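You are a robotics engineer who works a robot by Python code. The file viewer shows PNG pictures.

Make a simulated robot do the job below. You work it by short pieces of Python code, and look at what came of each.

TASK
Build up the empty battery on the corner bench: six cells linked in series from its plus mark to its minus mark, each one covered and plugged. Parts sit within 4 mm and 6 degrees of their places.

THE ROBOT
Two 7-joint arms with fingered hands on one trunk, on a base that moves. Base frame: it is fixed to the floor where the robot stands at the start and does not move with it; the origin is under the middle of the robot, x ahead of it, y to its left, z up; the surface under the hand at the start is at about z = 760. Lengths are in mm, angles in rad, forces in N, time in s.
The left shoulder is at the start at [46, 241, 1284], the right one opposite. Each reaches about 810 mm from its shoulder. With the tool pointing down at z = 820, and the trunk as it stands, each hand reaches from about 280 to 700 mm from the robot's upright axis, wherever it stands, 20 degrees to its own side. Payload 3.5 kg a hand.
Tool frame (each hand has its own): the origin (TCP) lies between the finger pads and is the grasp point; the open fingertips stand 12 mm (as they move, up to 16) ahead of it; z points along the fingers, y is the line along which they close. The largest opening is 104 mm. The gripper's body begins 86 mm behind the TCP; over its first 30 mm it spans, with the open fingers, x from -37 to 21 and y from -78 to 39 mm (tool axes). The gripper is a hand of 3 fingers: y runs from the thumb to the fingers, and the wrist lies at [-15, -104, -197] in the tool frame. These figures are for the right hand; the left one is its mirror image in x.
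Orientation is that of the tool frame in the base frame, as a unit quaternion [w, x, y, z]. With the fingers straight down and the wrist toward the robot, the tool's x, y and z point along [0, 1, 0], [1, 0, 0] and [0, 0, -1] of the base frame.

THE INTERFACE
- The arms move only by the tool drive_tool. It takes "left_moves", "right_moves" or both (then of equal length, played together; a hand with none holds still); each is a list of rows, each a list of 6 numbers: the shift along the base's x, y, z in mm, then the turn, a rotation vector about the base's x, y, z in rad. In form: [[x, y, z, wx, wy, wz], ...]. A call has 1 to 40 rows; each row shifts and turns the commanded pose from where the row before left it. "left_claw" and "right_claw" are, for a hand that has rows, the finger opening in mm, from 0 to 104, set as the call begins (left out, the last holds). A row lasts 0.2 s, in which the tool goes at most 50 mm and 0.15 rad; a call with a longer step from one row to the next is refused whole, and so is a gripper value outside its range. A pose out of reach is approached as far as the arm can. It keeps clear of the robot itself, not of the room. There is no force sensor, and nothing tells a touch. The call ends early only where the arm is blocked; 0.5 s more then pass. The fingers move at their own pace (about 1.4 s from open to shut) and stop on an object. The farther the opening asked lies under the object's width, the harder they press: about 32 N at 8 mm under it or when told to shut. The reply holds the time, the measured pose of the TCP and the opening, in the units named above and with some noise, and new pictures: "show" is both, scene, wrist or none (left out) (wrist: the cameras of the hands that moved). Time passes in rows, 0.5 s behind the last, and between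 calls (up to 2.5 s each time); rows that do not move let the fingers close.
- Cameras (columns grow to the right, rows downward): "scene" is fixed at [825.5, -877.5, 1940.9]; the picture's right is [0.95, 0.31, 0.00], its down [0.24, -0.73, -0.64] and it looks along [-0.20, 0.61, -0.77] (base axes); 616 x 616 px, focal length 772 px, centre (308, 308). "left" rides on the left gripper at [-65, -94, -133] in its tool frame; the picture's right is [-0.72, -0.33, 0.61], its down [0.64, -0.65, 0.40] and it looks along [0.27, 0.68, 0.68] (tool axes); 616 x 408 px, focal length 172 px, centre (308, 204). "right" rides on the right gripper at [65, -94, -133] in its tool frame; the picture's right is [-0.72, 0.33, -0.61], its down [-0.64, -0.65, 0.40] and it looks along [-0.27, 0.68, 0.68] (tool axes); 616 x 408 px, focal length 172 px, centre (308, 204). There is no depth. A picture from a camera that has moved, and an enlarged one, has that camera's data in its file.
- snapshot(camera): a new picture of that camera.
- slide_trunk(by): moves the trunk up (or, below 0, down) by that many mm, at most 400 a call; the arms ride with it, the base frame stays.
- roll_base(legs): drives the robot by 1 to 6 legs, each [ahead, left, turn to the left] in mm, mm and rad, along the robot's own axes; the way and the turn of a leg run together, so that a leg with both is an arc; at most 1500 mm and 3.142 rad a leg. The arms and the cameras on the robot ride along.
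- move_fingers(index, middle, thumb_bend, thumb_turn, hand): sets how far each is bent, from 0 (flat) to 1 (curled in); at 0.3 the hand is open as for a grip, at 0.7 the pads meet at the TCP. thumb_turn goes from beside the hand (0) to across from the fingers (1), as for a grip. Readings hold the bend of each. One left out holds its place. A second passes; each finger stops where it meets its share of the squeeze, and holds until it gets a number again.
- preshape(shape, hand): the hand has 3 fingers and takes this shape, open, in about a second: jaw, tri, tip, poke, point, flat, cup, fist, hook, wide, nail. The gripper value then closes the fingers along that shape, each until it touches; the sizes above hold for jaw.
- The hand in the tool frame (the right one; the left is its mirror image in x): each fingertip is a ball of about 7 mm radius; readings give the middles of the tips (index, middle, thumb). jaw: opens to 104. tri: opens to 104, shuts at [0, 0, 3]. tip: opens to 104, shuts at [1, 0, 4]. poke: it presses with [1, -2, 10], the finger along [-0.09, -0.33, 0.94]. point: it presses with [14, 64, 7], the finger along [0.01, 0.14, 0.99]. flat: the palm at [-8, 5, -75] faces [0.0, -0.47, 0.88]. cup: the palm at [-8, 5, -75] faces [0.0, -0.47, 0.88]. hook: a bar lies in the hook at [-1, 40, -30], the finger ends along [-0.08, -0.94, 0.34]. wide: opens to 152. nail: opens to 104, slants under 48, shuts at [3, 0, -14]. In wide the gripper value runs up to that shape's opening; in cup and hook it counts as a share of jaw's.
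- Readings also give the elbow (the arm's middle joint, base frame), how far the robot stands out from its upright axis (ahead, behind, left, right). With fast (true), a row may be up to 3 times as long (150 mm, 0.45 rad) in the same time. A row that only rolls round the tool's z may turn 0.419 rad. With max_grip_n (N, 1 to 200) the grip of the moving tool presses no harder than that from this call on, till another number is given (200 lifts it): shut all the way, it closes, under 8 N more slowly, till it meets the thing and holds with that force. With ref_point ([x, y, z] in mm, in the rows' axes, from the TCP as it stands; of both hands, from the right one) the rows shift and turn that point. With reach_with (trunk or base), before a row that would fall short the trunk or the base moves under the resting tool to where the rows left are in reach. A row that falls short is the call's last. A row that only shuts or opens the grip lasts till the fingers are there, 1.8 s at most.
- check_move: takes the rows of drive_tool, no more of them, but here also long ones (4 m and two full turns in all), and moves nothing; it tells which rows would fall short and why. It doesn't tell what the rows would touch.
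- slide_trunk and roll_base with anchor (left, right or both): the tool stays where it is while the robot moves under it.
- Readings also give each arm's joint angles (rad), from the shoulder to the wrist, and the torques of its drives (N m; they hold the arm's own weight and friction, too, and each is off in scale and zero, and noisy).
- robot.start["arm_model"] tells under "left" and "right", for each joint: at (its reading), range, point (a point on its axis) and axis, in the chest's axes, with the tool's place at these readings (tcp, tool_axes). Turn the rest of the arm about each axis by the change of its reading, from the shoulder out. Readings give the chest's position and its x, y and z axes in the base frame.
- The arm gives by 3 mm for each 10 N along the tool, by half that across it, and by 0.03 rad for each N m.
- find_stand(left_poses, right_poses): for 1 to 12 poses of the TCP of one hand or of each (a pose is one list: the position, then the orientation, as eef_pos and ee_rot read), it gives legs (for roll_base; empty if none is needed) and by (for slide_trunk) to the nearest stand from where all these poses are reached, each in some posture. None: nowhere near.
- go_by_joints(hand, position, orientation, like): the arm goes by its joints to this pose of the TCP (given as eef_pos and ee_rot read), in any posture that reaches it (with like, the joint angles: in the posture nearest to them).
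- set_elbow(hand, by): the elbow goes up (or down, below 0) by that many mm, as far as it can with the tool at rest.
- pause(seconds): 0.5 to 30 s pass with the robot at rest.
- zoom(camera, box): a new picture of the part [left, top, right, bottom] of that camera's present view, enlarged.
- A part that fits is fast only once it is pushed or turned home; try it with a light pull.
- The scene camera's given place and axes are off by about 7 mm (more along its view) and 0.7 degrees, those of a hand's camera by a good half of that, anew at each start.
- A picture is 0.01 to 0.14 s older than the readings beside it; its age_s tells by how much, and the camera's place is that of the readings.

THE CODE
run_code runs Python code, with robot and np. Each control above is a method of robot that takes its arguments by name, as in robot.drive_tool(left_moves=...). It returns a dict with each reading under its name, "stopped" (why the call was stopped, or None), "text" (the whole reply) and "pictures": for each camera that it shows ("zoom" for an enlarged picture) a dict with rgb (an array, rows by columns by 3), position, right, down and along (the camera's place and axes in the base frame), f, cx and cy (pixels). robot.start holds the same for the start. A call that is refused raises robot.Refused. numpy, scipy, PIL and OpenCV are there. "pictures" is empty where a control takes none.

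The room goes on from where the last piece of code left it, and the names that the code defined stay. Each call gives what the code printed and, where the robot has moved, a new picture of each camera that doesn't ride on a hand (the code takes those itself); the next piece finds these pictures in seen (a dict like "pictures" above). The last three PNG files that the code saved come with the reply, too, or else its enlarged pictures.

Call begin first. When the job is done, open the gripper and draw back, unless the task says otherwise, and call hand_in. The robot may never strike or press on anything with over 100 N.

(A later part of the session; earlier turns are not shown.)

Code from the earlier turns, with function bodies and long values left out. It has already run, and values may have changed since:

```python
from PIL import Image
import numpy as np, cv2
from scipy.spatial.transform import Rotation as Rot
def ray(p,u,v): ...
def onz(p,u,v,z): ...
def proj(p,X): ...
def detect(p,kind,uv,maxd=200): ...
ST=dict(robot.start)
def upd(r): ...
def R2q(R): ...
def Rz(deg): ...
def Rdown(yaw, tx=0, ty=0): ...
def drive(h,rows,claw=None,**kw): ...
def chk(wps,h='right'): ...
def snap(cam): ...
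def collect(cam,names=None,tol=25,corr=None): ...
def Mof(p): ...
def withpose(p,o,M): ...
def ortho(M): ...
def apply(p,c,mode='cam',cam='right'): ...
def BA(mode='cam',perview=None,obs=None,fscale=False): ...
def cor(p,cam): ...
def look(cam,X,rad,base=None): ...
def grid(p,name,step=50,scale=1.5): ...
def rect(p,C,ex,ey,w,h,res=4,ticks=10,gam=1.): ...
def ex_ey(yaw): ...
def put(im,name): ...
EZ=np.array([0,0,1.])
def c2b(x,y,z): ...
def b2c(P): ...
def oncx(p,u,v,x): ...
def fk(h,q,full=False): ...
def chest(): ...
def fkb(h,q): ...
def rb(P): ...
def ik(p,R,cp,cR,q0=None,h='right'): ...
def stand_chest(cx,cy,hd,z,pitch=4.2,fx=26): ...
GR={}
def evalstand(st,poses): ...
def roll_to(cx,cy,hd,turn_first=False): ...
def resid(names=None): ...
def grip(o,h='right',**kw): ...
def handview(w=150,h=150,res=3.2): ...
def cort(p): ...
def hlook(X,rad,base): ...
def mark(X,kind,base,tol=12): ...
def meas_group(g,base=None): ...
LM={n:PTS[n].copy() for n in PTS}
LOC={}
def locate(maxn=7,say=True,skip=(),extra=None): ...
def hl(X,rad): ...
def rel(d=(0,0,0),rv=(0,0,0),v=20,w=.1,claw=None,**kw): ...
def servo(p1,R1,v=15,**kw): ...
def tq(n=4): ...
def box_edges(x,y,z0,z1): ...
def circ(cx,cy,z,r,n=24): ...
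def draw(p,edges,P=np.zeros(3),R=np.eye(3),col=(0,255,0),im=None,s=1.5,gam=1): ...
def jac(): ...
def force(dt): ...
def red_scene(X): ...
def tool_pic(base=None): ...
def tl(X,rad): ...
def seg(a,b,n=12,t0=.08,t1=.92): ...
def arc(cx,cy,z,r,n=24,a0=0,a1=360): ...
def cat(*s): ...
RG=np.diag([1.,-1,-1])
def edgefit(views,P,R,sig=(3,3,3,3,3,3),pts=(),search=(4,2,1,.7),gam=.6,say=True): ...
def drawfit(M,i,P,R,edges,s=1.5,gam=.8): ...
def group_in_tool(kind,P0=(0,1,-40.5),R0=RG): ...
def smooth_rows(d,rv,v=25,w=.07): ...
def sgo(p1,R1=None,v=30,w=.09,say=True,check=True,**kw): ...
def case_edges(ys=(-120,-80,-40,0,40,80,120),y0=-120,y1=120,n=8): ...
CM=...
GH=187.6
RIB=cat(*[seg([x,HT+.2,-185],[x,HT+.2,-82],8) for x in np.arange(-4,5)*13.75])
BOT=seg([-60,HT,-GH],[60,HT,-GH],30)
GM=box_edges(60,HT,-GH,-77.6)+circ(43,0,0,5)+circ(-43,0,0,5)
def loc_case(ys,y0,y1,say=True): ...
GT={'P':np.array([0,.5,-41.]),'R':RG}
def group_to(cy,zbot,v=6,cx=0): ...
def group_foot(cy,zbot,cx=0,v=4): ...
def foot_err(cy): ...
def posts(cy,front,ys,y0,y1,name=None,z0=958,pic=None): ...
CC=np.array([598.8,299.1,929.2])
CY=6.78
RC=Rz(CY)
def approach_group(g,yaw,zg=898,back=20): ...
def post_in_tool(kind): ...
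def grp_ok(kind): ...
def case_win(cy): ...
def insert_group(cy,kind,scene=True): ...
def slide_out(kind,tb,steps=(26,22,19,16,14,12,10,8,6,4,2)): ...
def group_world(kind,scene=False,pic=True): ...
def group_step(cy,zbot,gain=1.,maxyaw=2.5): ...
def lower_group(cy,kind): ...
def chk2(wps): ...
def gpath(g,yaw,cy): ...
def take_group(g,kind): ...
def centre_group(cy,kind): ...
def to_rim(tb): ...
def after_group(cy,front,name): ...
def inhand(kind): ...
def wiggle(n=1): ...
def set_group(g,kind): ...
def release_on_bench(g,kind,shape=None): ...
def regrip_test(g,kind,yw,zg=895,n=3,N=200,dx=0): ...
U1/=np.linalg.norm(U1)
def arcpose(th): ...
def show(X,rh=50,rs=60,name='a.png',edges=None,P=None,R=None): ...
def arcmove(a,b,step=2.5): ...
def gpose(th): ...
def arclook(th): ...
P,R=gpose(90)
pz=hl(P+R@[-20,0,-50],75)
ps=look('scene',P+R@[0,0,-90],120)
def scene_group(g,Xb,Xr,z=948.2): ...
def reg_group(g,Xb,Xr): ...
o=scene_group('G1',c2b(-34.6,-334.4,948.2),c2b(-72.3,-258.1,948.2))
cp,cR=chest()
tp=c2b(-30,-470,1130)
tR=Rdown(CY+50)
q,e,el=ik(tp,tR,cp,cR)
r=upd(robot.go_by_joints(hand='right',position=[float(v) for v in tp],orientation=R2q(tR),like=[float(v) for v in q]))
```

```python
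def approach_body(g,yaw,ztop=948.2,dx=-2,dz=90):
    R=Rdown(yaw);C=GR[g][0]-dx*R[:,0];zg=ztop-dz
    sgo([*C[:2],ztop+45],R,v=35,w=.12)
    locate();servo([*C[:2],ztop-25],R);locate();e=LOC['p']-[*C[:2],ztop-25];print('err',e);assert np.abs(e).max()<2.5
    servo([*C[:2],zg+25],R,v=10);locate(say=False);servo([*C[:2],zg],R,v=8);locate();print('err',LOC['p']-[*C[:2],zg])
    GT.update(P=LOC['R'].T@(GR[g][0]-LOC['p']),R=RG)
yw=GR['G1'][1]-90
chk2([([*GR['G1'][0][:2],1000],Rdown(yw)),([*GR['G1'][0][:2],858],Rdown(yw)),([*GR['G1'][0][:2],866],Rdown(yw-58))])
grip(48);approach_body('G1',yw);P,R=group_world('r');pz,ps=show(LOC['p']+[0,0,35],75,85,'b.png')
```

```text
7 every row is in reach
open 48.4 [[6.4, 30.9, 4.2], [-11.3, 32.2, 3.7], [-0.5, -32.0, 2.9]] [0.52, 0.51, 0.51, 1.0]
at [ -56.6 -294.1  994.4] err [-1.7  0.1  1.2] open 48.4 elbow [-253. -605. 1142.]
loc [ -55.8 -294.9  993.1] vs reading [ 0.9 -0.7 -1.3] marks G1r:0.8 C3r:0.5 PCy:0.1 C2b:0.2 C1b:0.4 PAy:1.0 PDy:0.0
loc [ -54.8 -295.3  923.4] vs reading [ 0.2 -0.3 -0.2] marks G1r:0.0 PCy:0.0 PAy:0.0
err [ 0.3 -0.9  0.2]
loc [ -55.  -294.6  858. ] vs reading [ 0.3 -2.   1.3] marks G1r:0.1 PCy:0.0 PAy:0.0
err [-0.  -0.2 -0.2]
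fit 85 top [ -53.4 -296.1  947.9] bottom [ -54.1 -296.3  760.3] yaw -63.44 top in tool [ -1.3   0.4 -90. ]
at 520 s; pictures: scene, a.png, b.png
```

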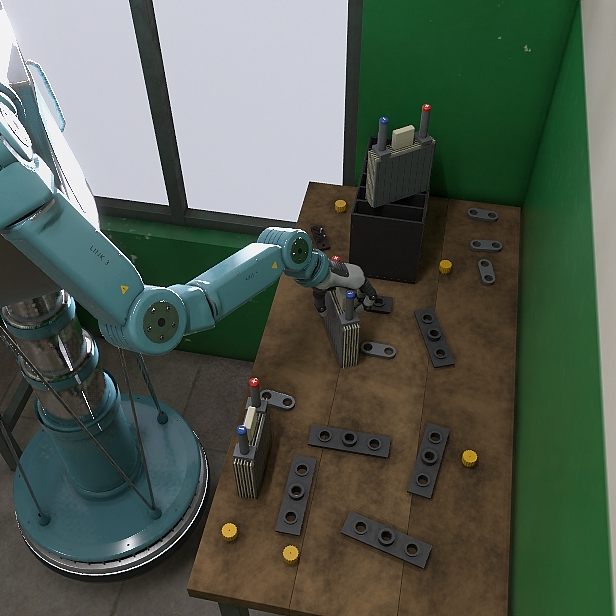

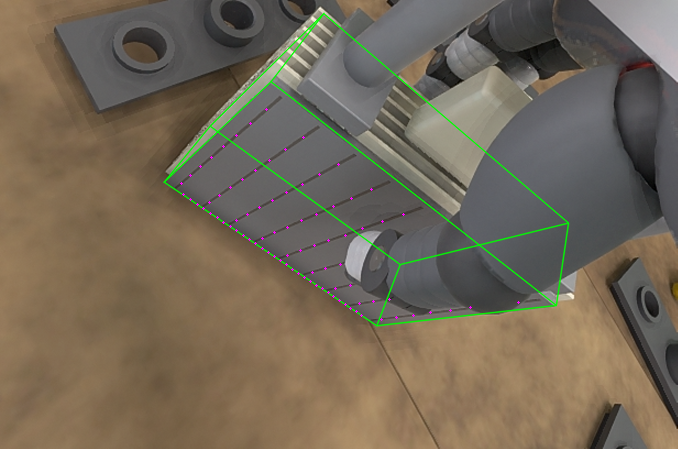

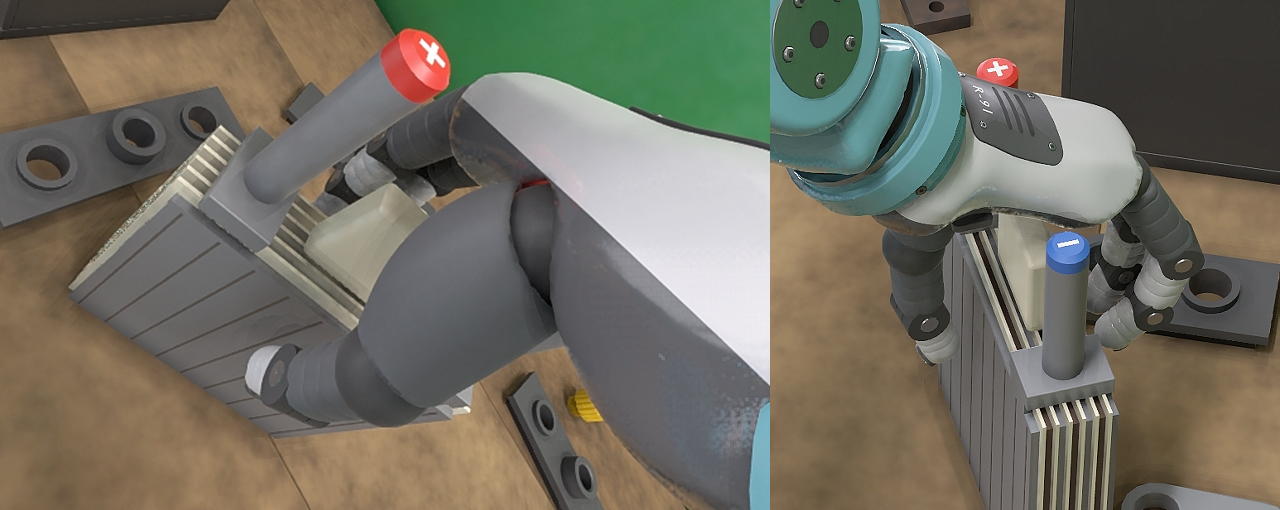

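```python
def group_world(kind,scene=False,pic=True,good=82):
    Pw,Rw=LOC['p']+LOC['R']@GT['P'],LOC['R']@GT['R']
    X=Pw+Rw@[43,0,0];p1=hl(X,25);uv=detect(p1,kind,proj(p1,X),250)
    if uv is None: raise Exception('post not seen')
    pts=[(p1,np.array([43.,0,0]),uv)]
    p2=hl(Pw+Rw@[0,10,-135],82);V=[(p2,RIB,'v'),(p2,BOT)];best=None
    for dr in[(0,0,0),(2,0,0),(-2,0,0),(0,2,0),(0,-2,0),(2,2,2),(2,-2,2),(-2,2,-2),(-2,-2,-2),(3,0,3),(-3,0,3),(3,0,-3),(4,-2,3),(-4,2,3)]:
        R=Rw@Rot.from_rotvec(np.radians(dr)).as_matrix();c=np.array([0,0,GT['P'][2]-3]);P=Pw+Rw@c-R@c
        for rep in range(3):
            P,R,x,M=edgefit(V,P,R,sig=(2,2,2,2,2,2),pts=pts,search=(4,2.5,1.5,.8) if rep==0 else(3,1.2),say=False)
            n=sum((abs(((proj(p,P+X@R.T)-m)*nn).sum(1)/sc)<.25).sum() for p,X,m,nn,sc in M)
            if n>=good and rep: break
        if best is None or n>best[0]: best=(n,P,R,M)
        if n>=good: break
    n,P,R,M=best
    if pic: put(draw(p2,CM,CC,RC,im=drawfit(M,0,P,R,GM,s=1.),s=1.,col=(255,255,0)),'a.png')
    if n<72: raise Exception('poor fit %d'%n)
    GT.update(P=LOC['R'].T@(P-LOC['p']),R=LOC['R'].T@R,Pw=P,Rw=R)
    print('fit',n,'top',b2c(P),'bottom',b2c(P+R@[0,0,-GH]),'yaw %.2f'%(np.degrees(np.arctan2(-R[1,0],-R[0,0]))-CY),'top in tool',GT['P'])
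    return P,R
def inhand(kind):
    locate(say=False,maxn=2);import io,contextlib
    with contextlib.redirect_stdout(io.StringIO()): P,R=group_world(kind,pic=False)
    a=np.degrees(Rot.from_matrix(GT['R']@RG.T).as_rotvec());zf=(P+R@[0,0,-GH])[2]
    print('t %.0f'%ST['t'],'top z in tool %.1f'%GT['P'][2],'roll/pitch/yaw',a,'foot z %.1f'%zf,ST['right_opening'],ST['right_fingertips']);return a,zf
LM.pop('G1r');LM.pop('G1b')
grip(0,max_grip_n=200);t0=tq(1);inhand('r')
rel([0,0,8],v=3);print(force(tq(1)-t0));inhand('r')
for i in range(4):
    rows=[]
    for d in([-30,0,0],[30,0,0],[0,0,5],[0,0,-5],[0,-25,0],[0,25,0]): rows+=smooth_rows(RC@d,[0,0,0],16)
    drive('right',rows);a,zf=inhand('r')
    if abs(a[2])>3.5 or zf<762: break
rel([0,0,759-zf],v=3);inhand('r');Image.new('RGB',(8,8)).save('a.png')
```

```text
open 24.7 [[3.9, 20.3, 4.1], [-10.4, 22.2, 4.9], [1.1, -19.9, 3.6]] [0.59, 0.59, 0.6, 1.0]
t 522 top z in tool -90.2 roll/pitch/yaw [-0.  -0.5  0.1] foot z 759.9 24.6 [[3.9, 20.3, 4.1], [-10.4, 22.2, 4.9], [1.1, -19.9, 3.6]]
[  1.2  -0.6 -13.9]
t 524 top z in tool -89.1 roll/pitch/yaw [-0.2  1.5  2. ] foot z 762.3 24.0 [[3.9, 20.3, 4.1], [-10.1, 21.5, 4.3], [1.1, -19.9, 3.6]]
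t 528 top z in tool -87.8 roll/pitch/yaw [ 2.1  3.3 -3.6] foot z 766.2 22.1 [[8.1, 19.9, 3.5], [-11.5, 21.0, 4.5], [-0.4, -20.4, 3.0]]
t 528 top z in tool -88.4 roll/pitch/yaw [ 1.  -0.2  1. ] foot z 760.3 22.9 [[8.1, 19.9, 3.5], [-11.1, 20.2, 3.2], [0.7, -20.7, 3.2]]
at 529 s; pictures: scene, a.png
```

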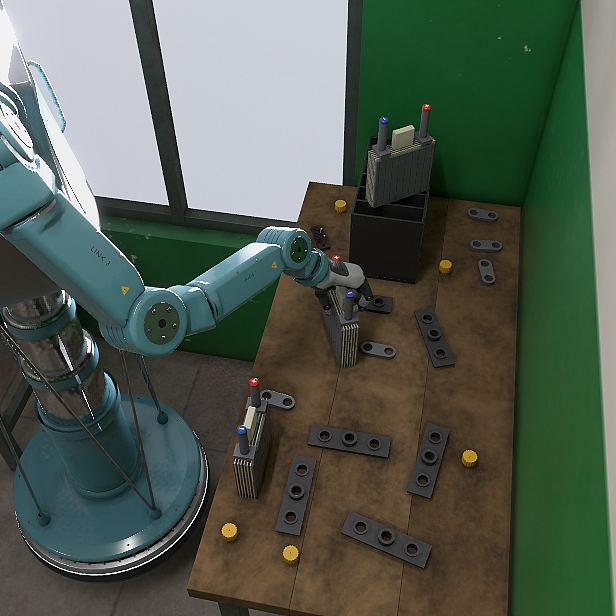

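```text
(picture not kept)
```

```python
def push_test(N,steps=9):
    grip(46,max_grip_n=200);upd(robot.pause(seconds=.5));locate(say=False,maxn=2)
    import io,contextlib
    with contextlib.redirect_stdout(io.StringIO()): P,R=group_world('r',pic=False)
    yw=np.degrees(np.arctan2(R[1,0],R[0,0]))-90;Rt=Rdown(yw);servo(np.array([*P[:2],866])+2*Rt[:,0],Rt,v=4);locate(say=False,maxn=2);GT.update(P=LOC['R'].T@(P-LOC['p']),R=RG)
    t0=tq(2);grip(0,max_grip_n=N);upd(robot.pause(seconds=1));out=[]
    for i in range(steps):
        rel([0,0,-1.5],v=1.5);f=force(np.array(ST['right_joint torques'])-t0);out.append('%.0f/%.1f'%(f[2],ST['right_eef_pos'][2]-866))
    print(N,'force/z',' '.join(out),ST['right_opening'],ST['right_fingertips'])
    locate(say=False,maxn=2);GT['P']=LOC['R'].T@(P-LOC['p'])
for N in(200,60,20): push_test(N)
grip(46,max_grip_n=200);Image.new('RGB',(8,8)).save('a.png')
```

```text
open 46.6 [[6.2, 30.2, 4.6], [-11.2, 29.7, 3.6], [0.9, -31.5, 2.9]] [0.52, 0.52, 0.5, 1.0]
open 27.0 [[7.6, 20.5, 4.4], [-11.6, 19.8, 3.9], [1.2, -22.4, 3.4]] [0.6, 0.6, 0.59, 1.0]
200 force/z 3/0.7 8/0.5 10/0.4 14/-0.5 15/-0.7 18/-0.9 22/-1.0 22/-1.4 24/-1.6 23.0 [[4.4, 18.1, 3.6], [-12.5, 18.7, 4.7], [-0.6, -23.0, 3.0]]
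open 45.8 [[6.1, 31.5, 4.9], [-11.5, 30.7, 4.4], [0.1, -32.3, 3.9]] [0.52, 0.52, 0.55, 1.0]
open 24.8 [[5.4, 20.1, 4.2], [-11.2, 21.3, 4.2], [0.0, -21.0, 3.0]] [0.6, 0.6, 0.58, 1.0]
60 force/z 1/0.4 6/0.2 9/0.0 11/-0.7 16/-0.9 17/-1.0 21/0.5 22/-2.2 25/-2.6 23.9 [[3.2, 18.4, 2.9], [-11.3, 19.7, 3.8], [-0.7, -24.0, 3.4]]
open 46.6 [[5.4, 31.4, 3.6], [-11.2, 31.1, 4.5], [-0.4, -30.7, 2.6]] [0.52, 0.52, 0.53, 1.0]
open 27.3 [[4.5, 20.5, 4.6], [-10.9, 20.3, 4.3], [0.1, -22.5, 2.9]] [0.6, 0.6, 0.59, 1.0]
20 force/z 4/1.3 8/1.2 9/1.0 12/0.8 15/-0.9 15/-1.4 19/-3.2 17/-3.1 18/-6.2 26.2 [[5.9, 18.9, 3.6], [-10.4, 19.3, 2.9], [1.1, -22.9, 2.6]]
open 45.6 [[5.5, 30.0, 4.2], [-10.7, 29.6, 4.1], [-0.5, -30.8, 2.7]] [0.52, 0.52, 0.52, 1.0]
at 561 s; pictures: scene, a.png
```

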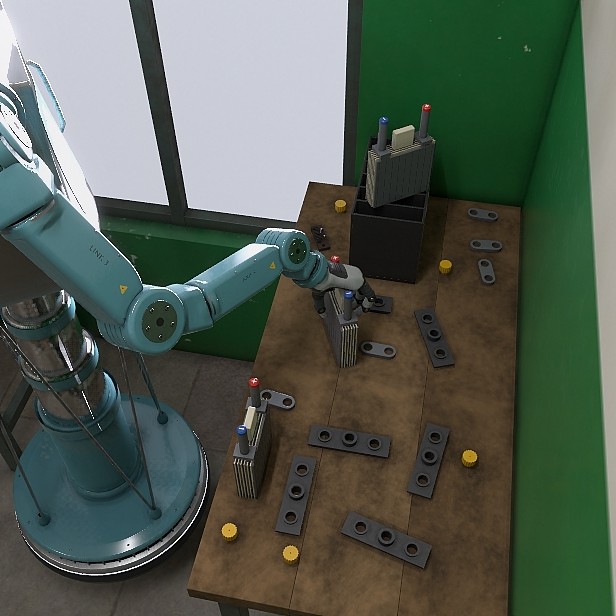

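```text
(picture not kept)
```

```python
import io,contextlib
def quiet(f,*a,**k):
    with contextlib.redirect_stdout(io.StringIO()): return f(*a,**k)
locate(say=False);P,R=group_world('r',pic=False)
yw=np.degrees(np.arctan2(R[1,0],R[0,0]))-90;Rt=Rdown(yw);servo(np.array([*P[:2],855])+2*Rt[:,0],Rt,v=4);locate();GT.update(P=LOC['R'].T@(P-LOC['p']),R=RG)
dest=c2b(-50,-375,0)-P;dest[2]=0
chk2([(LOC['p']+dest+[0,0,14],Rdown(yw-58))])
grip(0,max_grip_n=200)
rel([0,0,16],v=4);a,zf=inhand('r')
for d,rz in((dest*.5,0),(dest*.5,-15),(dest*0,-22),(dest*0,-21)):
    drive('right',smooth_rows(d,[0,0,np.radians(rz)],16,.09));a,zf=inhand('r')
    if abs(a[2])>7 or zf<764: break
rel([0,0,758.5-zf],v=3);a,zf=inhand('r');Image.new('RGB',(8,8)).save('a.png')
```

```text
fit 84 top [ -55.4 -296.4  947.4] bottom [ -56.2 -296.3  759.8] yaw -64.41 top in tool [ -1.9  -0.  -94.1]
loc [ -55.7 -293.8  854.5] vs reading [-0.6 -0.4 -0.2] marks PCy:0.0
3 every row is in reach
open 23.6 [[7.8, 19.5, 4.1], [-10.6, 20.3, 4.4], [0.4, -21.9, 2.6]] [0.6, 0.6, 0.58, 1.0]
t 564 top z in tool -90.6 roll/pitch/yaw [ 0.4  3.3 -3.5] foot z 774.3 21.3 [[8.1, 17.7, 3.7], [-10.6, 20.3, 4.4], [0.0, -22.6, 3.0]]
t 566 top z in tool -90.5 roll/pitch/yaw [ 0.3  4.  -1.9] foot z 774.6 21.0 [[8.1, 17.7, 3.7], [-10.6, 20.3, 4.4], [0.9, -23.3, 2.8]]
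Traceback (most recent call last):
  File "code83", line 12, in <module>
    drive('right',smooth_rows(d,[0,0,np.radians(rz)],16,.09));a,zf=inhand('r')
                                                                   ~~~~~~^^^^^
  File "code81", line 24, in inhand
    with contextlib.redirect_stdout(io.StringIO()): P,R=group_world(kind,pic=False)
                                                        ~~~~~~~~~~~^^^^^^^^^^^^^^^^
  File "code81", line 18, in group_world
    if n<72: raise Exception('poor fit %d'%n)
             ^^^^^^^^^^^^^^^^^^^^^^^^^^^^^^^^
Exception: poor fit 24
at 567 s; pictures: scene, 1891_zoom.png, 1892_zoom.png, 1893_zoom.png
```

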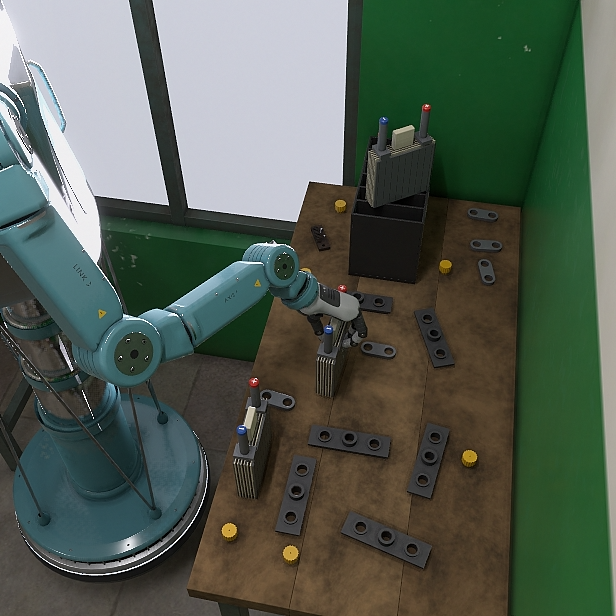

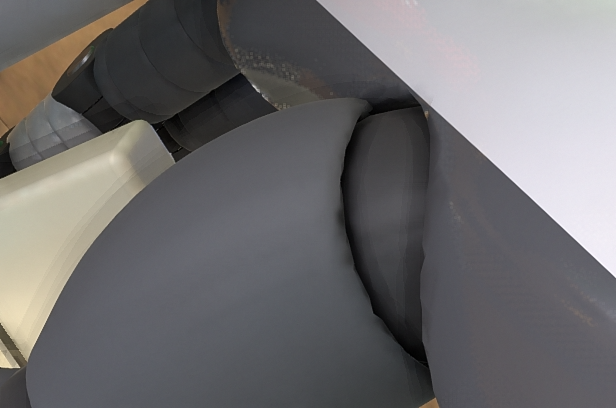

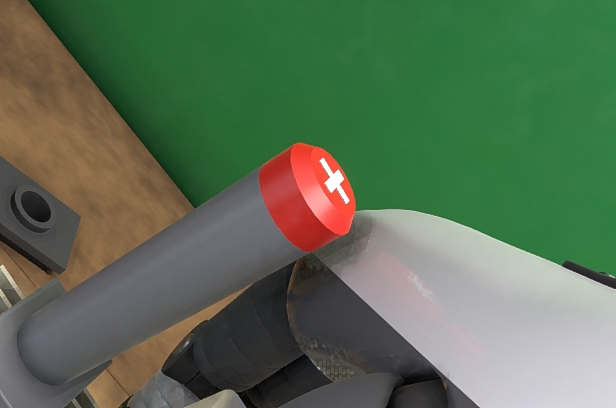

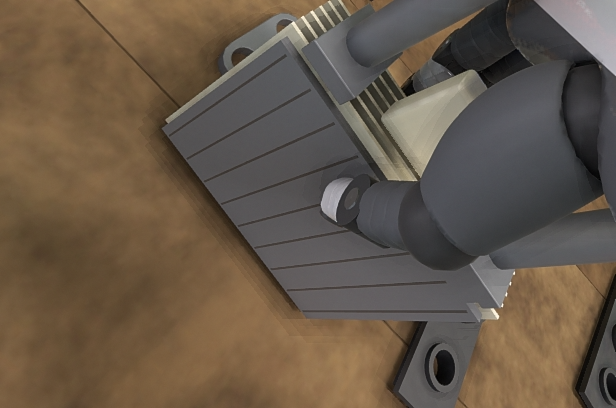

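```python
print(ST['right_fingertips'],ST['right_opening'])
rel([0,0,-17],v=6);print(ST['right_fingertips'],ST['right_opening']);upd(robot.drive_tool(right_moves=[[0]*6]*4,right_claw=58));upd(robot.pause(seconds=1.5));locate()
pz,ps=show(LOC['p']+[0,0,20],110,120,'a.png')
```

```text
[[0.6, 18.9, 3.7], [-11.5, 16.8, 2.7], [4.7, -22.3, 3.2]] 21.9
[[7.7, 15.3, 2.5], [-10.1, 22.0, 3.7], [-10.7, -22.7, 1.1]] 21.8
loc [ -51.6 -373.3  854.2] vs reading [ 0.7 -0.5  0.3] marks PBy:0.0
at 572 s; pictures: scene, a.png
```

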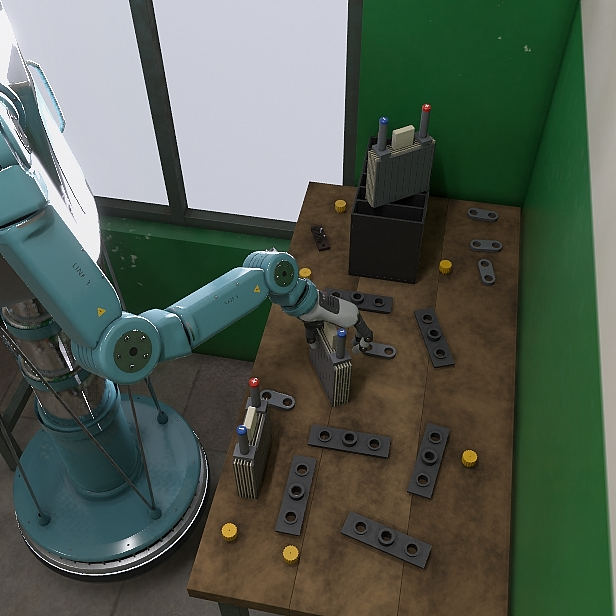

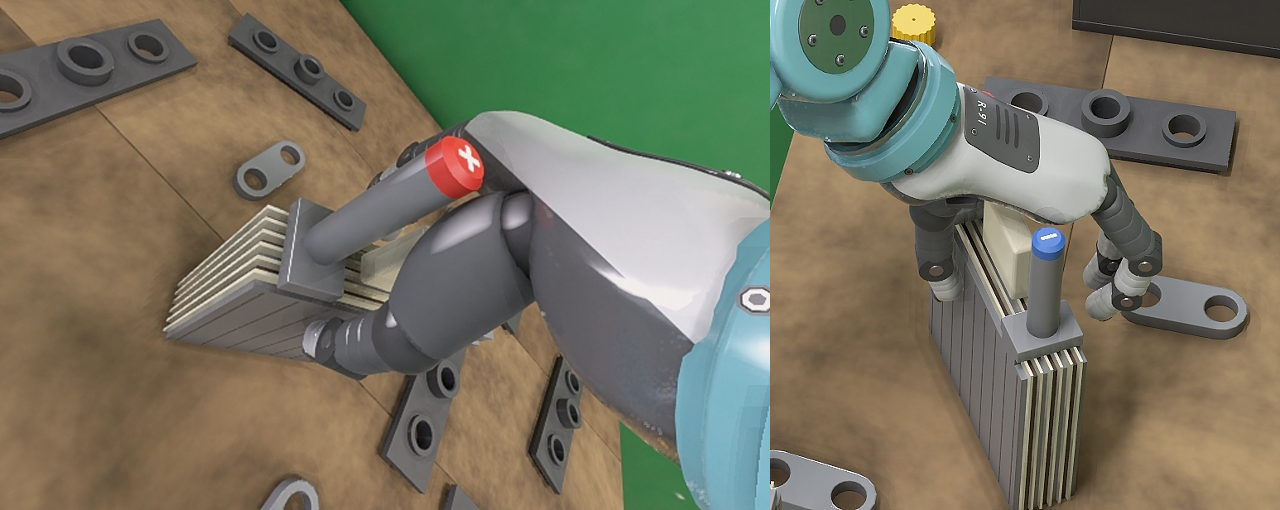

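```python
def refind(kind='r',ztop=947.8):
    """pose of a standing group between the open fingers, from its near post and ribs"""
    locate(say=False,maxn=3);X=LOC['p']+LOC['R']@[43,0,0];X[2]=ztop;p=hl(X,40);uv=detect(p,kind,proj(p,X),300);A=onz(p,*uv,ztop)
    C=np.array([*LOC['p'][:2],ztop]);a=(A-C)/np.linalg.norm(A-C);R=np.stack([a,np.cross(EZ,a),EZ],1);GT.update(P=LOC['R'].T@(A-43*a-LOC['p']),R=LOC['R'].T@R)
    try: P,R=quiet(group_world,kind,pic=False,good=78)
    except Exception as e: print(e);P=A-43*a
    yw=np.degrees(np.arctan2(R[1,0],R[0,0]))-90;print('group at',b2c(P),'grip yaw %.1f'%(yw-CY));return P,yw
def align(kind='r',z=856,dx=-2,ztop=947.8):
    for i in range(3):
        P,yw=refind(kind,ztop);Rt=Rdown(yw);T=np.array([*P[:2],z])-dx*Rt[:,0]
        if np.linalg.norm(T-LOC['p'])<.9 and np.degrees(Rot.from_matrix(Rt@LOC['R'].T).magnitude())<1: break
        servo(T,Rt,v=5)
    return P,yw
def yawnow(kind='r'):
    X=GT['P']+GT['R']@[43,0,0];p=tl(X,35);uv=detect(p,kind,proj(p,X),300)
    if uv is None: return None
    o,d=ray(p,*uv);q=o+d*(X[0]-o[0])/d[0];return q
P,yw=align()
def swing_test(close,n=10,lim=6):
    close();q0=yawnow();rel([0,0,13],v=5);out=[]
    drive('right',smooth_rows([0,0,0],[0,0,np.radians(-10)],16,.09))
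    for i in range(n):
        q=yawnow();d=None if q is None else q-q0;out.append('%s op %.1f th %.1f'%('none' if d is None else '%.1f,%.1f'%(d[1],d[2]),ST['right_opening'],ST['right_fingertips'][2][0]))
        if d is None or abs(d[1])>lim or d[2]>lim+2: break
        upd(robot.pause(seconds=.5))
    rel([0,0,-15],v=6);print(' | '.join(out),ST['right_bend']);upd(robot.drive_tool(right_moves=[[0]*6]*4,right_claw=54,max_grip_n=200));upd(robot.pause(seconds=1.5))
def c_mf():
    upd(robot.move_fingers(index=.72,middle=.72,thumb_bend=.72,hand='right'));print(ST['right_opening'],ST['right_fingertips'],ST['right_bend'])
swing_test(c_mf);P,yw=align();Image.new('RGB',(8,8)).save('a.png')
```

```text
poor fit 29
group at [ -48.  -377.2  947.8] grip yaw 43.2
poor fit 22
group at [ -48.9 -376.   947.8] grip yaw 48.6
poor fit 21
group at [ -49.6 -376.4  947.8] grip yaw 48.1
29.7 [[3.7, 5.1, 2.4], [-12.0, 0.9, 0.2], [2.9, -39.1, 3.9]] [0.71, 0.73, 0.47, 0.98]
-3.0,11.4 op 28.4 th 2.9 [0.74, 0.75, 0.46, 0.98]
poor fit 20
group at [ -48.9 -376.9  947.8] grip yaw 45.7
poor fit 17
group at [ -48.1 -377.9  947.8] grip yaw 36.9
poor fit 21
group at [ -49.9 -376.7  947.8] grip yaw 45.2
at 588 s; pictures: scene, a.png
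```

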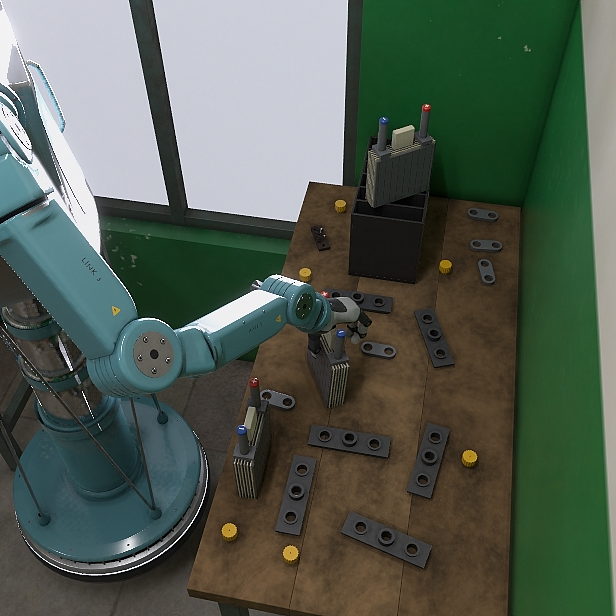

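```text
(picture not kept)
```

```python
locate();print(ST['right_fingertips']);pz,ps=show(LOC['p']+[0,0,20],110,120,'a.png')
```

```text
loc [ -50.4 -374.2  856.2] vs reading [-0.7 -0.7  2. ] marks PCy:0.0 PBy:0.0 PAy:0.1
[[6.4, 34.3, 3.3], [-11.3, 33.8, 3.6], [1.4, -39.3, 3.2]]
at 588 s; pictures: a.png
```

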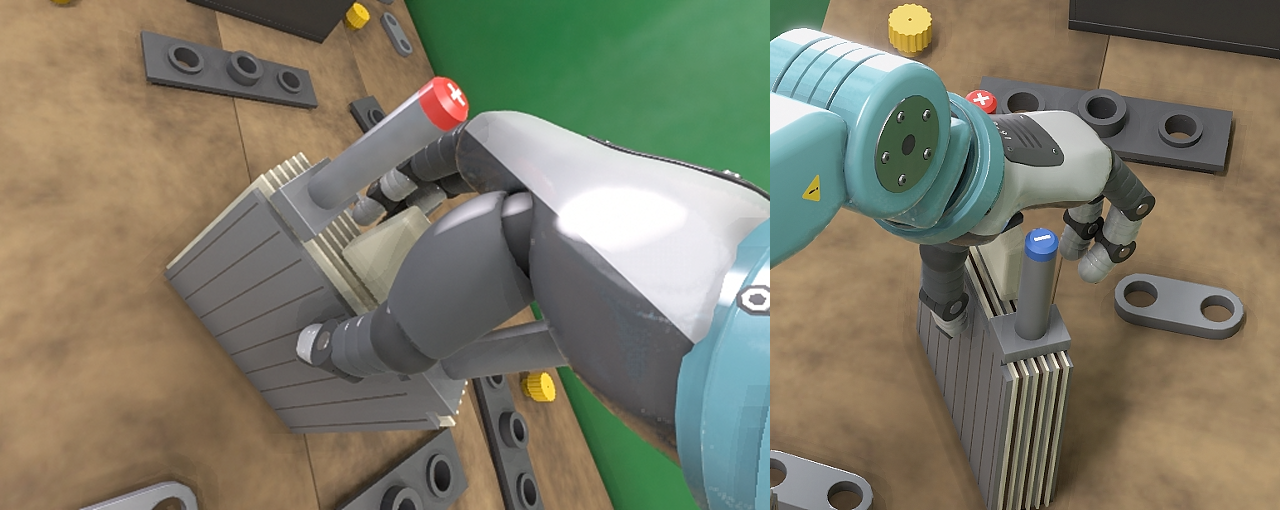

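```python
k=616/510;o=scene_group('G1',onz(ps,(1042-770)*k,238*k,948.2),onz(ps,(982-770)*k,101*k,948.2));reg_group('G1',o['b'],o['r'])
def refind(kind='r',ztop=948.2):
    """standing group between the open fingers: far post from the scene camera, near post from the hand camera, then the ribs"""
    locate(say=False,maxn=3,skip=('G1','G3','G4'));X=LOC['p']+LOC['R']@[43,0,0];X[2]=ztop;p=hl(X,40);uv=detect(p,kind,proj(p,X),300);A=onz(p,*uv,ztop)
    ok='r' if kind=='b' else 'b';X=LOC['p']+LOC['R']@[-43,0,0];X[2]=ztop;p=look('scene',X,40);uv=detect(p,ok,proj(p,X),110)
    B=onz(p,*uv,ztop) if uv is not None else None
    if B is not None and abs(np.linalg.norm(A-B)-86)<3:
        a=(A-B)/np.linalg.norm(A-B);GT.update(P=LOC['R'].T@((A+B)/2-LOC['p']),R=LOC['R'].T@np.stack([a,np.cross(EZ,a),EZ],1))
    else: GT.update(P=np.array([-2,0,LOC['p'][2]-ztop]),R=RG)
    try: P,R=quiet(group_world,kind,pic=False,good=78)
    except Exception as e:
        if B is None or abs(np.linalg.norm(A-B)-86)>3: raise
        P,R=LOC['p']+LOC['R']@GT['P'],LOC['R']@GT['R']
    yw=np.degrees(np.arctan2(R[1,0],R[0,0]))-90;print('group at',b2c(P),'grip yaw %.1f'%(yw-CY));return P,yw
LM.pop('G1r');LM.pop('G1b')
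Rt=Rdown(GR['G1'][1]-90);servo(np.array([*GR['G1'][0][:2],856])+2*Rt[:,0],Rt,v=3,w=.05);P,yw=align();pz,ps=show(LOC['p']+[0,0,20],110,120,'a.png')
```

```text
{'b': array([ -35.4, -419.7,  948.2]), 'r': array([ -77.1, -344.7,  948.2])}
G1 [ -56.2 -382.2  948.2] axis 119.07266353383501 len 85.7956993822197
group at [ -66.3 -388.3  948. ] grip yaw 29.1
group at [ -65.8 -387.7  947.6] grip yaw 29.2
group at [ -65.8 -388.6  947.5] grip yaw 29.1
at 592 s; pictures: scene, a.png
```

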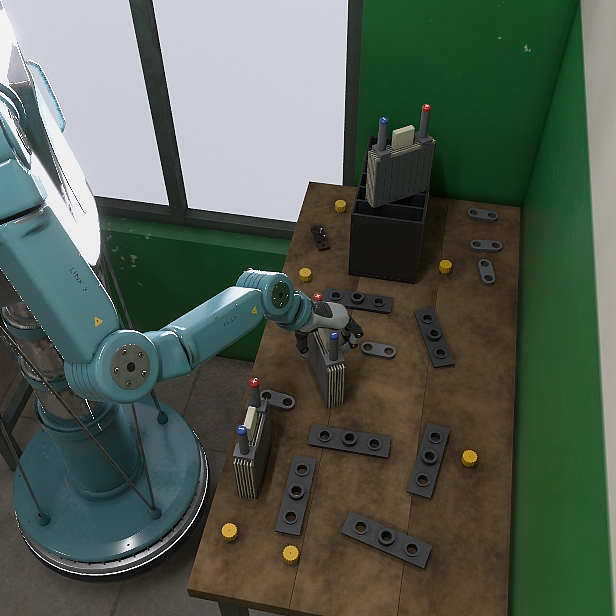

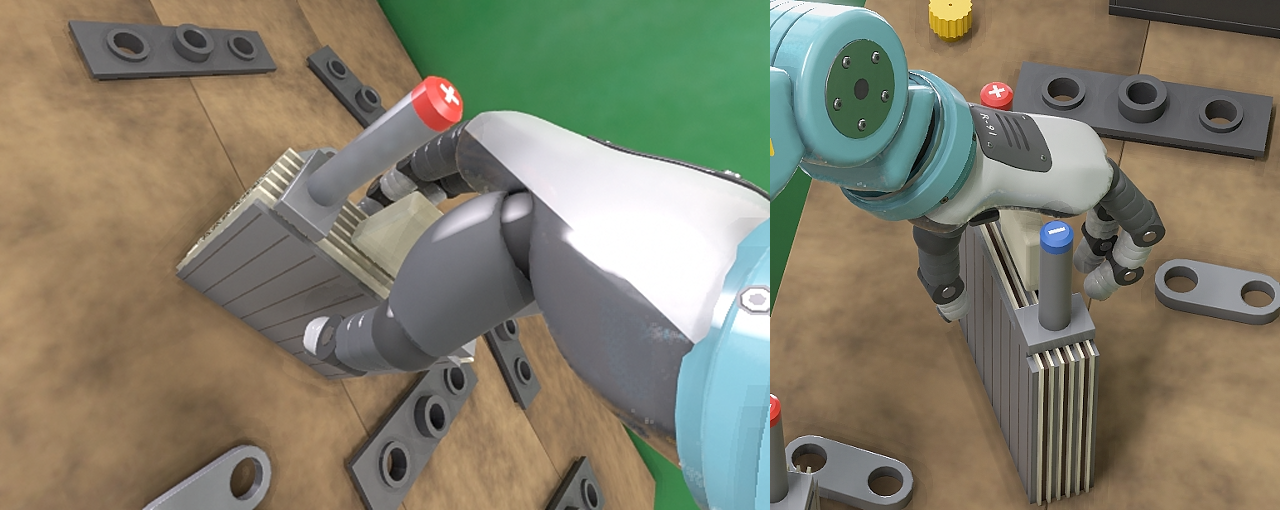

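```python
def c_mf():
    upd(robot.move_fingers(index=.8,middle=.8,thumb_bend=.8,hand='right'));upd(robot.pause(seconds=.5));print(ST['right_opening'],ST['right_fingertips'],ST['right_bend'])
grip(44)
swing_test(c_mf,n=12);P,yw=align()
grip(44);swing_test(lambda:grip(0,max_grip_n=27),n=12);P,yw=align()
Image.new('RGB',(8,8)).save('a.png')
```

```text
open 42.1 [[6.4, 27.1, 3.8], [-11.2, 29.5, 4.2], [0.7, -27.2, 3.2]] [0.54, 0.53, 0.54, 1.0]
27.2 [[7.6, 18.3, 4.3], [-12.1, 19.2, 2.9], [0.8, -21.6, 5.5]] [0.6, 0.61, 0.63, 1.0]
-7.9,-2.3 op 27.3 th 2.9 [0.61, 0.63, 0.66, 1.0]
group at [ -63.5 -385.9  947.6] grip yaw 16.6
group at [ -63.4 -386.3  947.4] grip yaw 16.6
open 43.2 [[5.5, 28.1, 4.4], [-10.8, 28.9, 3.9], [0.0, -28.8, 3.7]] [0.54, 0.53, 0.54, 1.0]
open 25.9 [[4.7, 20.9, 4.0], [-11.7, 22.2, 3.4], [0.0, -21.5, 3.1]] [0.6, 0.59, 0.6, 1.0]
-11.1,-5.2 op 24.7 th 0.0 [0.6, 0.6, 0.6, 1.0]
group at [ -64.8 -386.5  947.6] grip yaw 6.0
group at [ -64.4 -387.   947.1] grip yaw 6.1
at 611 s; pictures: scene, a.png
```

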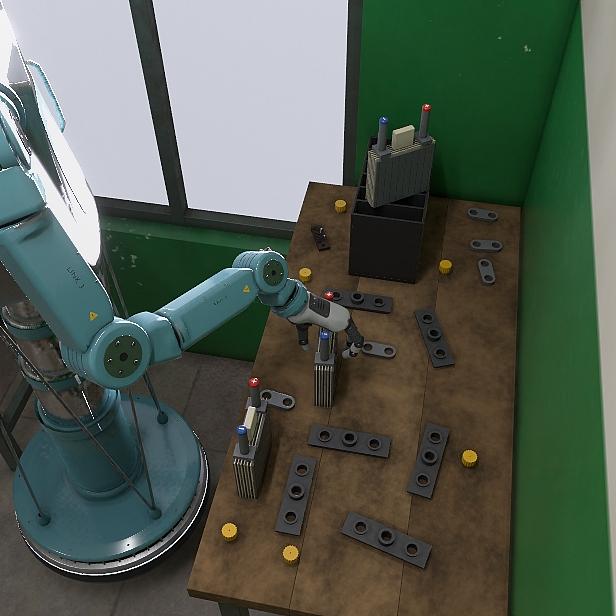

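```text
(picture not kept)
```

```python
def swing_test(close,n=10,lim=7,turn=-12,kind='r',op=54):
    close();rel([0,0,14],v=5);out=[];zf=772
    for i in range(n+1):
        if i==1: drive('right',smooth_rows([0,0,0],[0,0,np.radians(turn)],16,.09))
        elif i: upd(robot.pause(seconds=.5))
        try: a,zf=quiet(inhand,kind)
        except Exception as e: out.append(str(e));break
        out.append('%.1f (p%.1f z%.1f op%.0f)'%(a[2],a[1],GT['P'][2],ST['right_opening']))
        if abs(a[2])>lim or zf<764: break
    rel([0,0,758.5-zf],v=6);print(' | '.join(out));upd(robot.drive_tool(right_moves=[[0]*6]*4,right_claw=op,max_grip_n=200));upd(robot.pause(seconds=1.5))
grip(44)
swing_test(c_mf,n=12);P,yw=align()
grip(44);swing_test(lambda:grip(0,max_grip_n=27),n=12);P,yw=align()
Image.new('RGB',(8,8)).save('a.png')
```

```text
open 42.2 [[5.8, 26.7, 3.1], [-11.1, 29.4, 3.4], [-0.5, -26.3, 2.5]] [0.55, 0.54, 0.55, 1.0]
27.2 [[8.6, 19.0, 3.4], [-10.9, 19.4, 1.7], [1.3, -22.7, 4.9]] [0.61, 0.62, 0.63, 1.0]
0.6 (p1.3 z-90.4 op27) | 0.8 (p1.7 z-90.3 op27) | 0.8 (p1.8 z-90.2 op27) | 0.8 (p1.9 z-90.2 op27) | 0.8 (p1.9 z-90.2 op27) | 0.8 (p1.8 z-90.2 op27) | 0.9 (p1.8 z-90.2 op27) | 0.8 (p1.9 z-90.2 op27) | 0.9 (p1.8 z-90.2 op27) | 0.9 (p1.8 z-90.2 op27) | 0.9 (p1.9 z-90.2 op27) | 0.9 (p1.8 z-90.2 op27) | 0.9 (p1.8 z-90.2 op27)
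group at [ -60.4 -384.3  946.2] grip yaw -7.5
group at [ -59.9 -384.5  947.2] grip yaw -7.5
group at [ -60.  -384.1  947.1] grip yaw -7.5
open 43.8 [[6.0, 29.5, 3.3], [-10.7, 28.7, 4.1], [1.1, -29.9, 3.0]] [0.53, 0.53, 0.54, 1.0]
open 25.8 [[6.2, 21.2, 3.7], [-10.8, 21.5, 3.6], [0.2, -21.0, 3.5]] [0.6, 0.59, 0.59, 1.0]
-0.8 (p2.7 z-90.2 op24) | -0.3 (p3.2 z-90.0 op24) | -0.2 (p3.0 z-89.9 op24) | -0.2 (p3.3 z-89.9 op24) | -0.2 (p3.2 z-90.0 op24) | -0.2 (p3.3 z-89.9 op24) | -0.2 (p3.2 z-89.9 op24) | -0.2 (p3.2 z-89.9 op24) | 0.6 (p3.3 z-89.9 op24) | 2.6 (p3.5 z-89.8 op24) | 2.7 (p3.6 z-89.8 op24) | 2.4 (p3.6 z-89.8 op24) | 2.2 (p3.7 z-89.7 op24)
group at [ -60.  -385.7  947.1] grip yaw -20.7
group at [ -60.2 -385.7  946.7] grip yaw -20.7
at 643 s; pictures: scene, a.png
```

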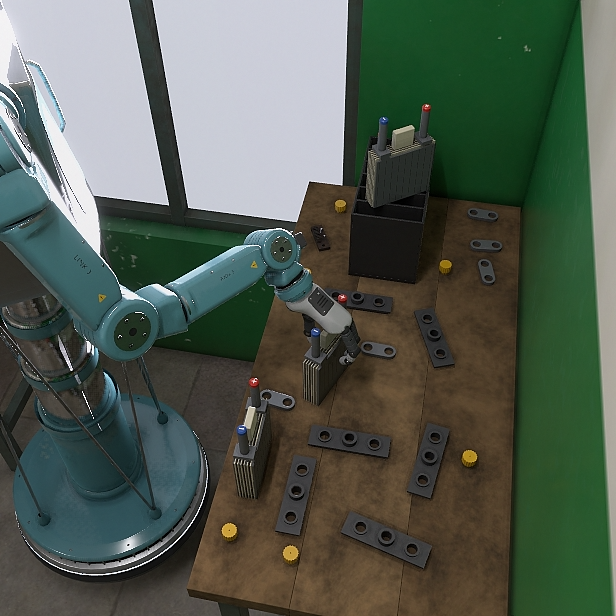

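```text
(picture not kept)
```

```python
P,yw=align(dx=0)
chk2([(LOC['p']+[0,0,14],Rdown(yw-35)),(LOC['p']+[0,0,14],Rdown(yw-69)),(LOC['p']+[0,0,140],Rdown(yw-69))])
def hard_test(moves,kind='r',lim=5,op=54):
    rel([0,0,14],v=5);a,zf=inhand(kind)
    for m in moves:
        if abs(a[2])>lim or zf<764: break
        if isinstance(m,(int,float)): upd(robot.pause(seconds=m))
        else:
            rows=[]
            for d,rz in m: rows+=smooth_rows(RC@np.array(d,float),[0,0,np.radians(rz)],20,.1)
            drive('right',rows)
        try: a,zf=inhand(kind)
        except Exception as e: print(e);break
    rel([0,0,758.5-zf],v=6);upd(robot.drive_tool(right_moves=[[0]*6]*4,right_claw=op,max_grip_n=200));upd(robot.pause(seconds=1.5))
grip(44);c_mf()
WG=[([40,0,0],0),([-40,0,0],0),([0,0,12],0),([0,0,-12],0),([0,30,0],0),([0,-30,0],0)]
hard_test([[([0,0,0],-20)],WG,[([0,0,0],-20)],2,WG,2,2,[([0,0,0],15)],[([0,0,0],-15)],2,2,WG,[([0,0,0],-15)],2])
P,yw=align(dx=0);Image.new('RGB',(8,8)).save('a.png')
```

```text
group at [ -60.2 -385.7  946.7] grip yaw -20.7
group at [ -59.7 -385.3  947.8] grip yaw -20.7
group at [ -60.5 -384.9  946.1] grip yaw -20.7
6 every row is in reach
open 41.1 [[6.4, 26.6, 4.0], [-10.4, 28.0, 4.5], [0.1, -26.7, 3.5]] [0.55, 0.54, 0.55, 1.0]
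27.2 [[8.0, 18.7, 3.9], [-11.1, 18.9, 2.9], [0.2, -22.4, 4.3]] [0.61, 0.61, 0.64, 1.0]
t 648 top z in tool -88.5 roll/pitch/yaw [-2.7  0.3  3. ] foot z 771.6 27.3 [[8.0, 18.7, 3.9], [-11.4, 18.6, 1.4], [2.6, -23.4, 5.4]]
t 650 top z in tool -88.4 roll/pitch/yaw [-2.7  0.7  3.4] foot z 772.1 27.3 [[8.0, 18.7, 3.9], [-11.4, 18.6, 1.4], [2.6, -23.4, 5.4]]
t 654 top z in tool -88.0 roll/pitch/yaw [-2.5  0.4  3.9] foot z 772.2 27.3 [[8.0, 18.7, 3.9], [-11.4, 18.6, 1.4], [2.6, -23.4, 5.4]]
t 656 top z in tool -87.8 roll/pitch/yaw [-2.5  0.7  4.1] foot z 770.9 27.3 [[8.0, 18.7, 3.9], [-11.4, 18.6, 1.4], [2.6, -23.4, 5.4]]
t 658 top z in tool -87.8 roll/pitch/yaw [-2.5  0.6  4.1] foot z 770.7 27.3 [[8.0, 18.7, 3.9], [-11.4, 18.6, 1.4], [2.6, -23.4, 5.4]]
t 662 top z in tool -87.6 roll/pitch/yaw [-2.5  0.6  4.3] foot z 771.7 27.3 [[8.0, 18.7, 3.9], [-11.4, 18.6, 1.4], [2.6, -23.4, 5.4]]
t 664 top z in tool -87.6 roll/pitch/yaw [-2.5  0.6  4.3] foot z 771.4 27.3 [[8.0, 18.7, 3.9], [-11.4, 18.6, 1.4], [2.6, -23.4, 5.4]]
t 666 top z in tool -87.6 roll/pitch/yaw [-2.5  0.6  4.3] foot z 771.4 27.3 [[8.0, 18.7, 3.9], [-11.4, 18.6, 1.4], [2.6, -23.4, 5.4]]
t 667 top z in tool -87.5 roll/pitch/yaw [-2.4  0.2  4.4] foot z 771.8 27.3 [[8.0, 18.7, 3.9], [-11.4, 18.6, 1.4], [2.6, -23.4, 5.4]]
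t 668 top z in tool -87.4 roll/pitch/yaw [-2.4  0.1  4.5] foot z 770.6 27.3 [[8.0, 18.7, 3.9], [-11.4, 18.6, 1.4], [4.3, -22.8, 5.3]]
t 670 top z in tool -87.4 roll/pitch/yaw [-2.4  0.4  4.4] foot z 770.4 27.3 [[8.0, 18.7, 3.9], [-11.4, 18.6, 1.4], [3.0, -22.8, 4.7]]
t 672 top z in tool -87.3 roll/pitch/yaw [-2.4  0.4  4.4] foot z 770.4 27.3 [[8.0, 18.7, 3.9], [-11.4, 18.6, 1.4], [3.0, -22.8, 4.7]]
t 676 top z in tool -87.1 roll/pitch/yaw [-2.3  0.3  4.6] foot z 770.5 27.3 [[8.0, 18.7, 3.9], [-11.4, 18.6, 1.4], [3.9, -23.0, 5.5]]
t 678 top z in tool -87.0 roll/pitch/yaw [-2.4  0.1  4.6] foot z 771.1 27.3 [[8.0, 18.7, 3.9], [-11.4, 18.6, 1.4], [3.9, -23.0, 5.5]]
t 680 top z in tool -87.0 roll/pitch/yaw [-2.4  0.4  4.6] foot z 771.3 27.3 [[8.0, 18.7, 3.9], [-11.4, 18.6, 1.4], [3.9, -23.0, 5.5]]
group at [ -57.8 -388.4  947.9] grip yaw -80.2
group at [ -58.4 -387.9  948. ] grip yaw -80.2
at 685 s; pictures: scene, a.png
```

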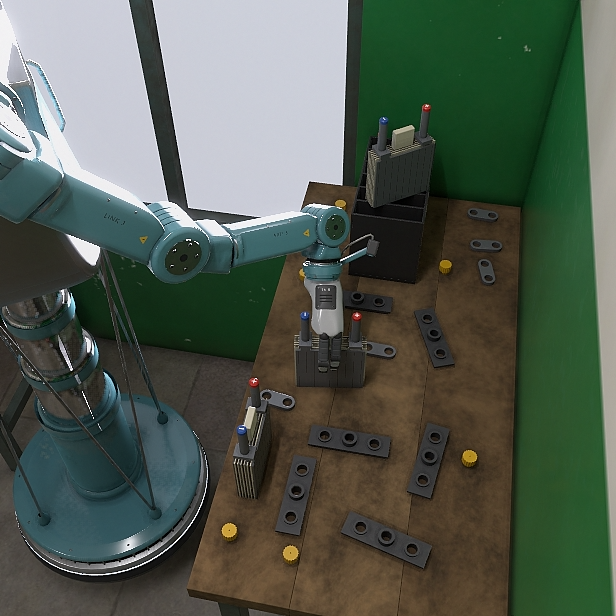

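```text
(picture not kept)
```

```python
rel([0,0,150],v=20)
sgo(c2b(-60,-420,1040),Rdown(CY+10),v=30,w=.13)
a_=Rz(yw+90)[:,0];o=scene_group('G1',P-43*a_,P+43*a_)
reg_group('G1',*( (o['b'],o['r']) if o['b'] is not None and o['r'] is not None else (P-43*a_,P+43*a_)))
upd(robot.preshape(shape='tri',hand='right'));grip(22)
yw=GR['G1'][1]+90;print(yw-CY);approach_group('G1',yw,zg=895,back=0)
LM.pop('G1r');LM.pop('G1b');GT.update(P=np.array([0,0,LOC['p'][2]-948]),R=RG)
def c_tab():
    upd(robot.move_fingers(index=.8,middle=.8,thumb_bend=.8,hand='right'));upd(robot.pause(seconds=.5));print(ST['right_opening'],ST['right_fingertips'],ST['right_bend'])
c_tab();a,zf=inhand('b')
hard_test([1,1,[([0,0,0],-8)],1,WG,1,1,[([0,0,0],8)],1,1,WG,2],kind='b',lim=4.5,op=26);Image.new('RGB',(8,8)).save('a.png')
```

```text
at [ -60.7 -421.  1038.9] err [-0.6 -1.1 -1.1] open 55.1 elbow [-328. -636. 1108.]
{'b': array([-100.3, -394.8,  948.2]), 'r': array([ -15.7, -380.1,  948.2])}
G1 [ -58.  -387.4  948.2] axis 9.840027449401266 len 85.85382338840137
open 22.0 [[9.1, 18.1, 4.4], [-7.1, 18.1, 3.9], [-0.6, -17.7, 3.0]] [0.62, 0.62, 0.62, 1.0]
99.84002744940126
at [ -56.8 -386.2 1001.7] err [1.  1.4 1.7] open 22.1 elbow [-234. -668. 1172.]
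at [ -57.9 -390.6  970.7] err [-0.1 -1.2 -1.3] open 22.1 elbow [-243. -670. 1164.]
loc [ -57.8 -389.8  970.3] vs reading [ 0.   0.8 -0.4] marks G1b:0.1 PCy:0.3 C3r:0.1 C2b:0.0
loc [ -58.1 -387.9  930. ] vs reading [-0.8 -0.3 -0.7] marks G1b:0.2 PCy:0.3 C3r:0.1 C2b:0.0
err [-0.2 -0.   0. ]
loc [ -57.8 -386.1  894.9] vs reading [-1.2  2.1 -0.4] marks G1b:0.1 PCy:0.2 C3r:0.2 C2b:0.0
err [ 0.1  1.4 -0.1]
5.6 [[3.0, 10.5, 1.8], [-12.3, 10.0, 1.0], [0.5, -11.3, 2.7]] [0.7, 0.7, 0.68, 1.0]
t 704 top z in tool -51.4 roll/pitch/yaw [-1.  -0.1  0.8] foot z 759.3 5.6 [[3.0, 10.5, 1.8], [-12.3, 10.0, 1.0], [0.5, -11.3, 2.7]]
Traceback (most recent call last):
  File "code91", line 12, in <module>
    hard_test([1,1,[([0,0,0],-8)],1,WG,1,1,[([0,0,0],8)],1,1,WG,2],kind='b',lim=4.5,op=26);Image.new('RGB',(8,8)).save('a.png')
    ~~~~~~~~~^^^^^^^^^^^^^^^^^^^^^^^^^^^^^^^^^^^^^^^^^^^^^^^^^^^^^^^^^^^^^^^^^^^^^^^^^^^^^
  File "code90", line 5, in hard_test
    rel([0,0,14],v=5);a,zf=inhand(kind)
                           ~~~~~~^^^^^^
  File "code81", line 24, in inhand
    with contextlib.redirect_stdout(io.StringIO()): P,R=group_world(kind,pic=False)
                                                        ~~~~~~~~~~~^^^^^^^^^^^^^^^^
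  File "code81", line 18, in group_world
    if n<72: raise Exception('poor fit %d'%n)
             ^^^^^^^^^^^^^^^^^^^^^^^^^^^^^^^^
Exception: poor fit 20
at 705 s; pictures: scene, 2435_zoom.png, 2436_zoom.png, 2437_zoom.png
```

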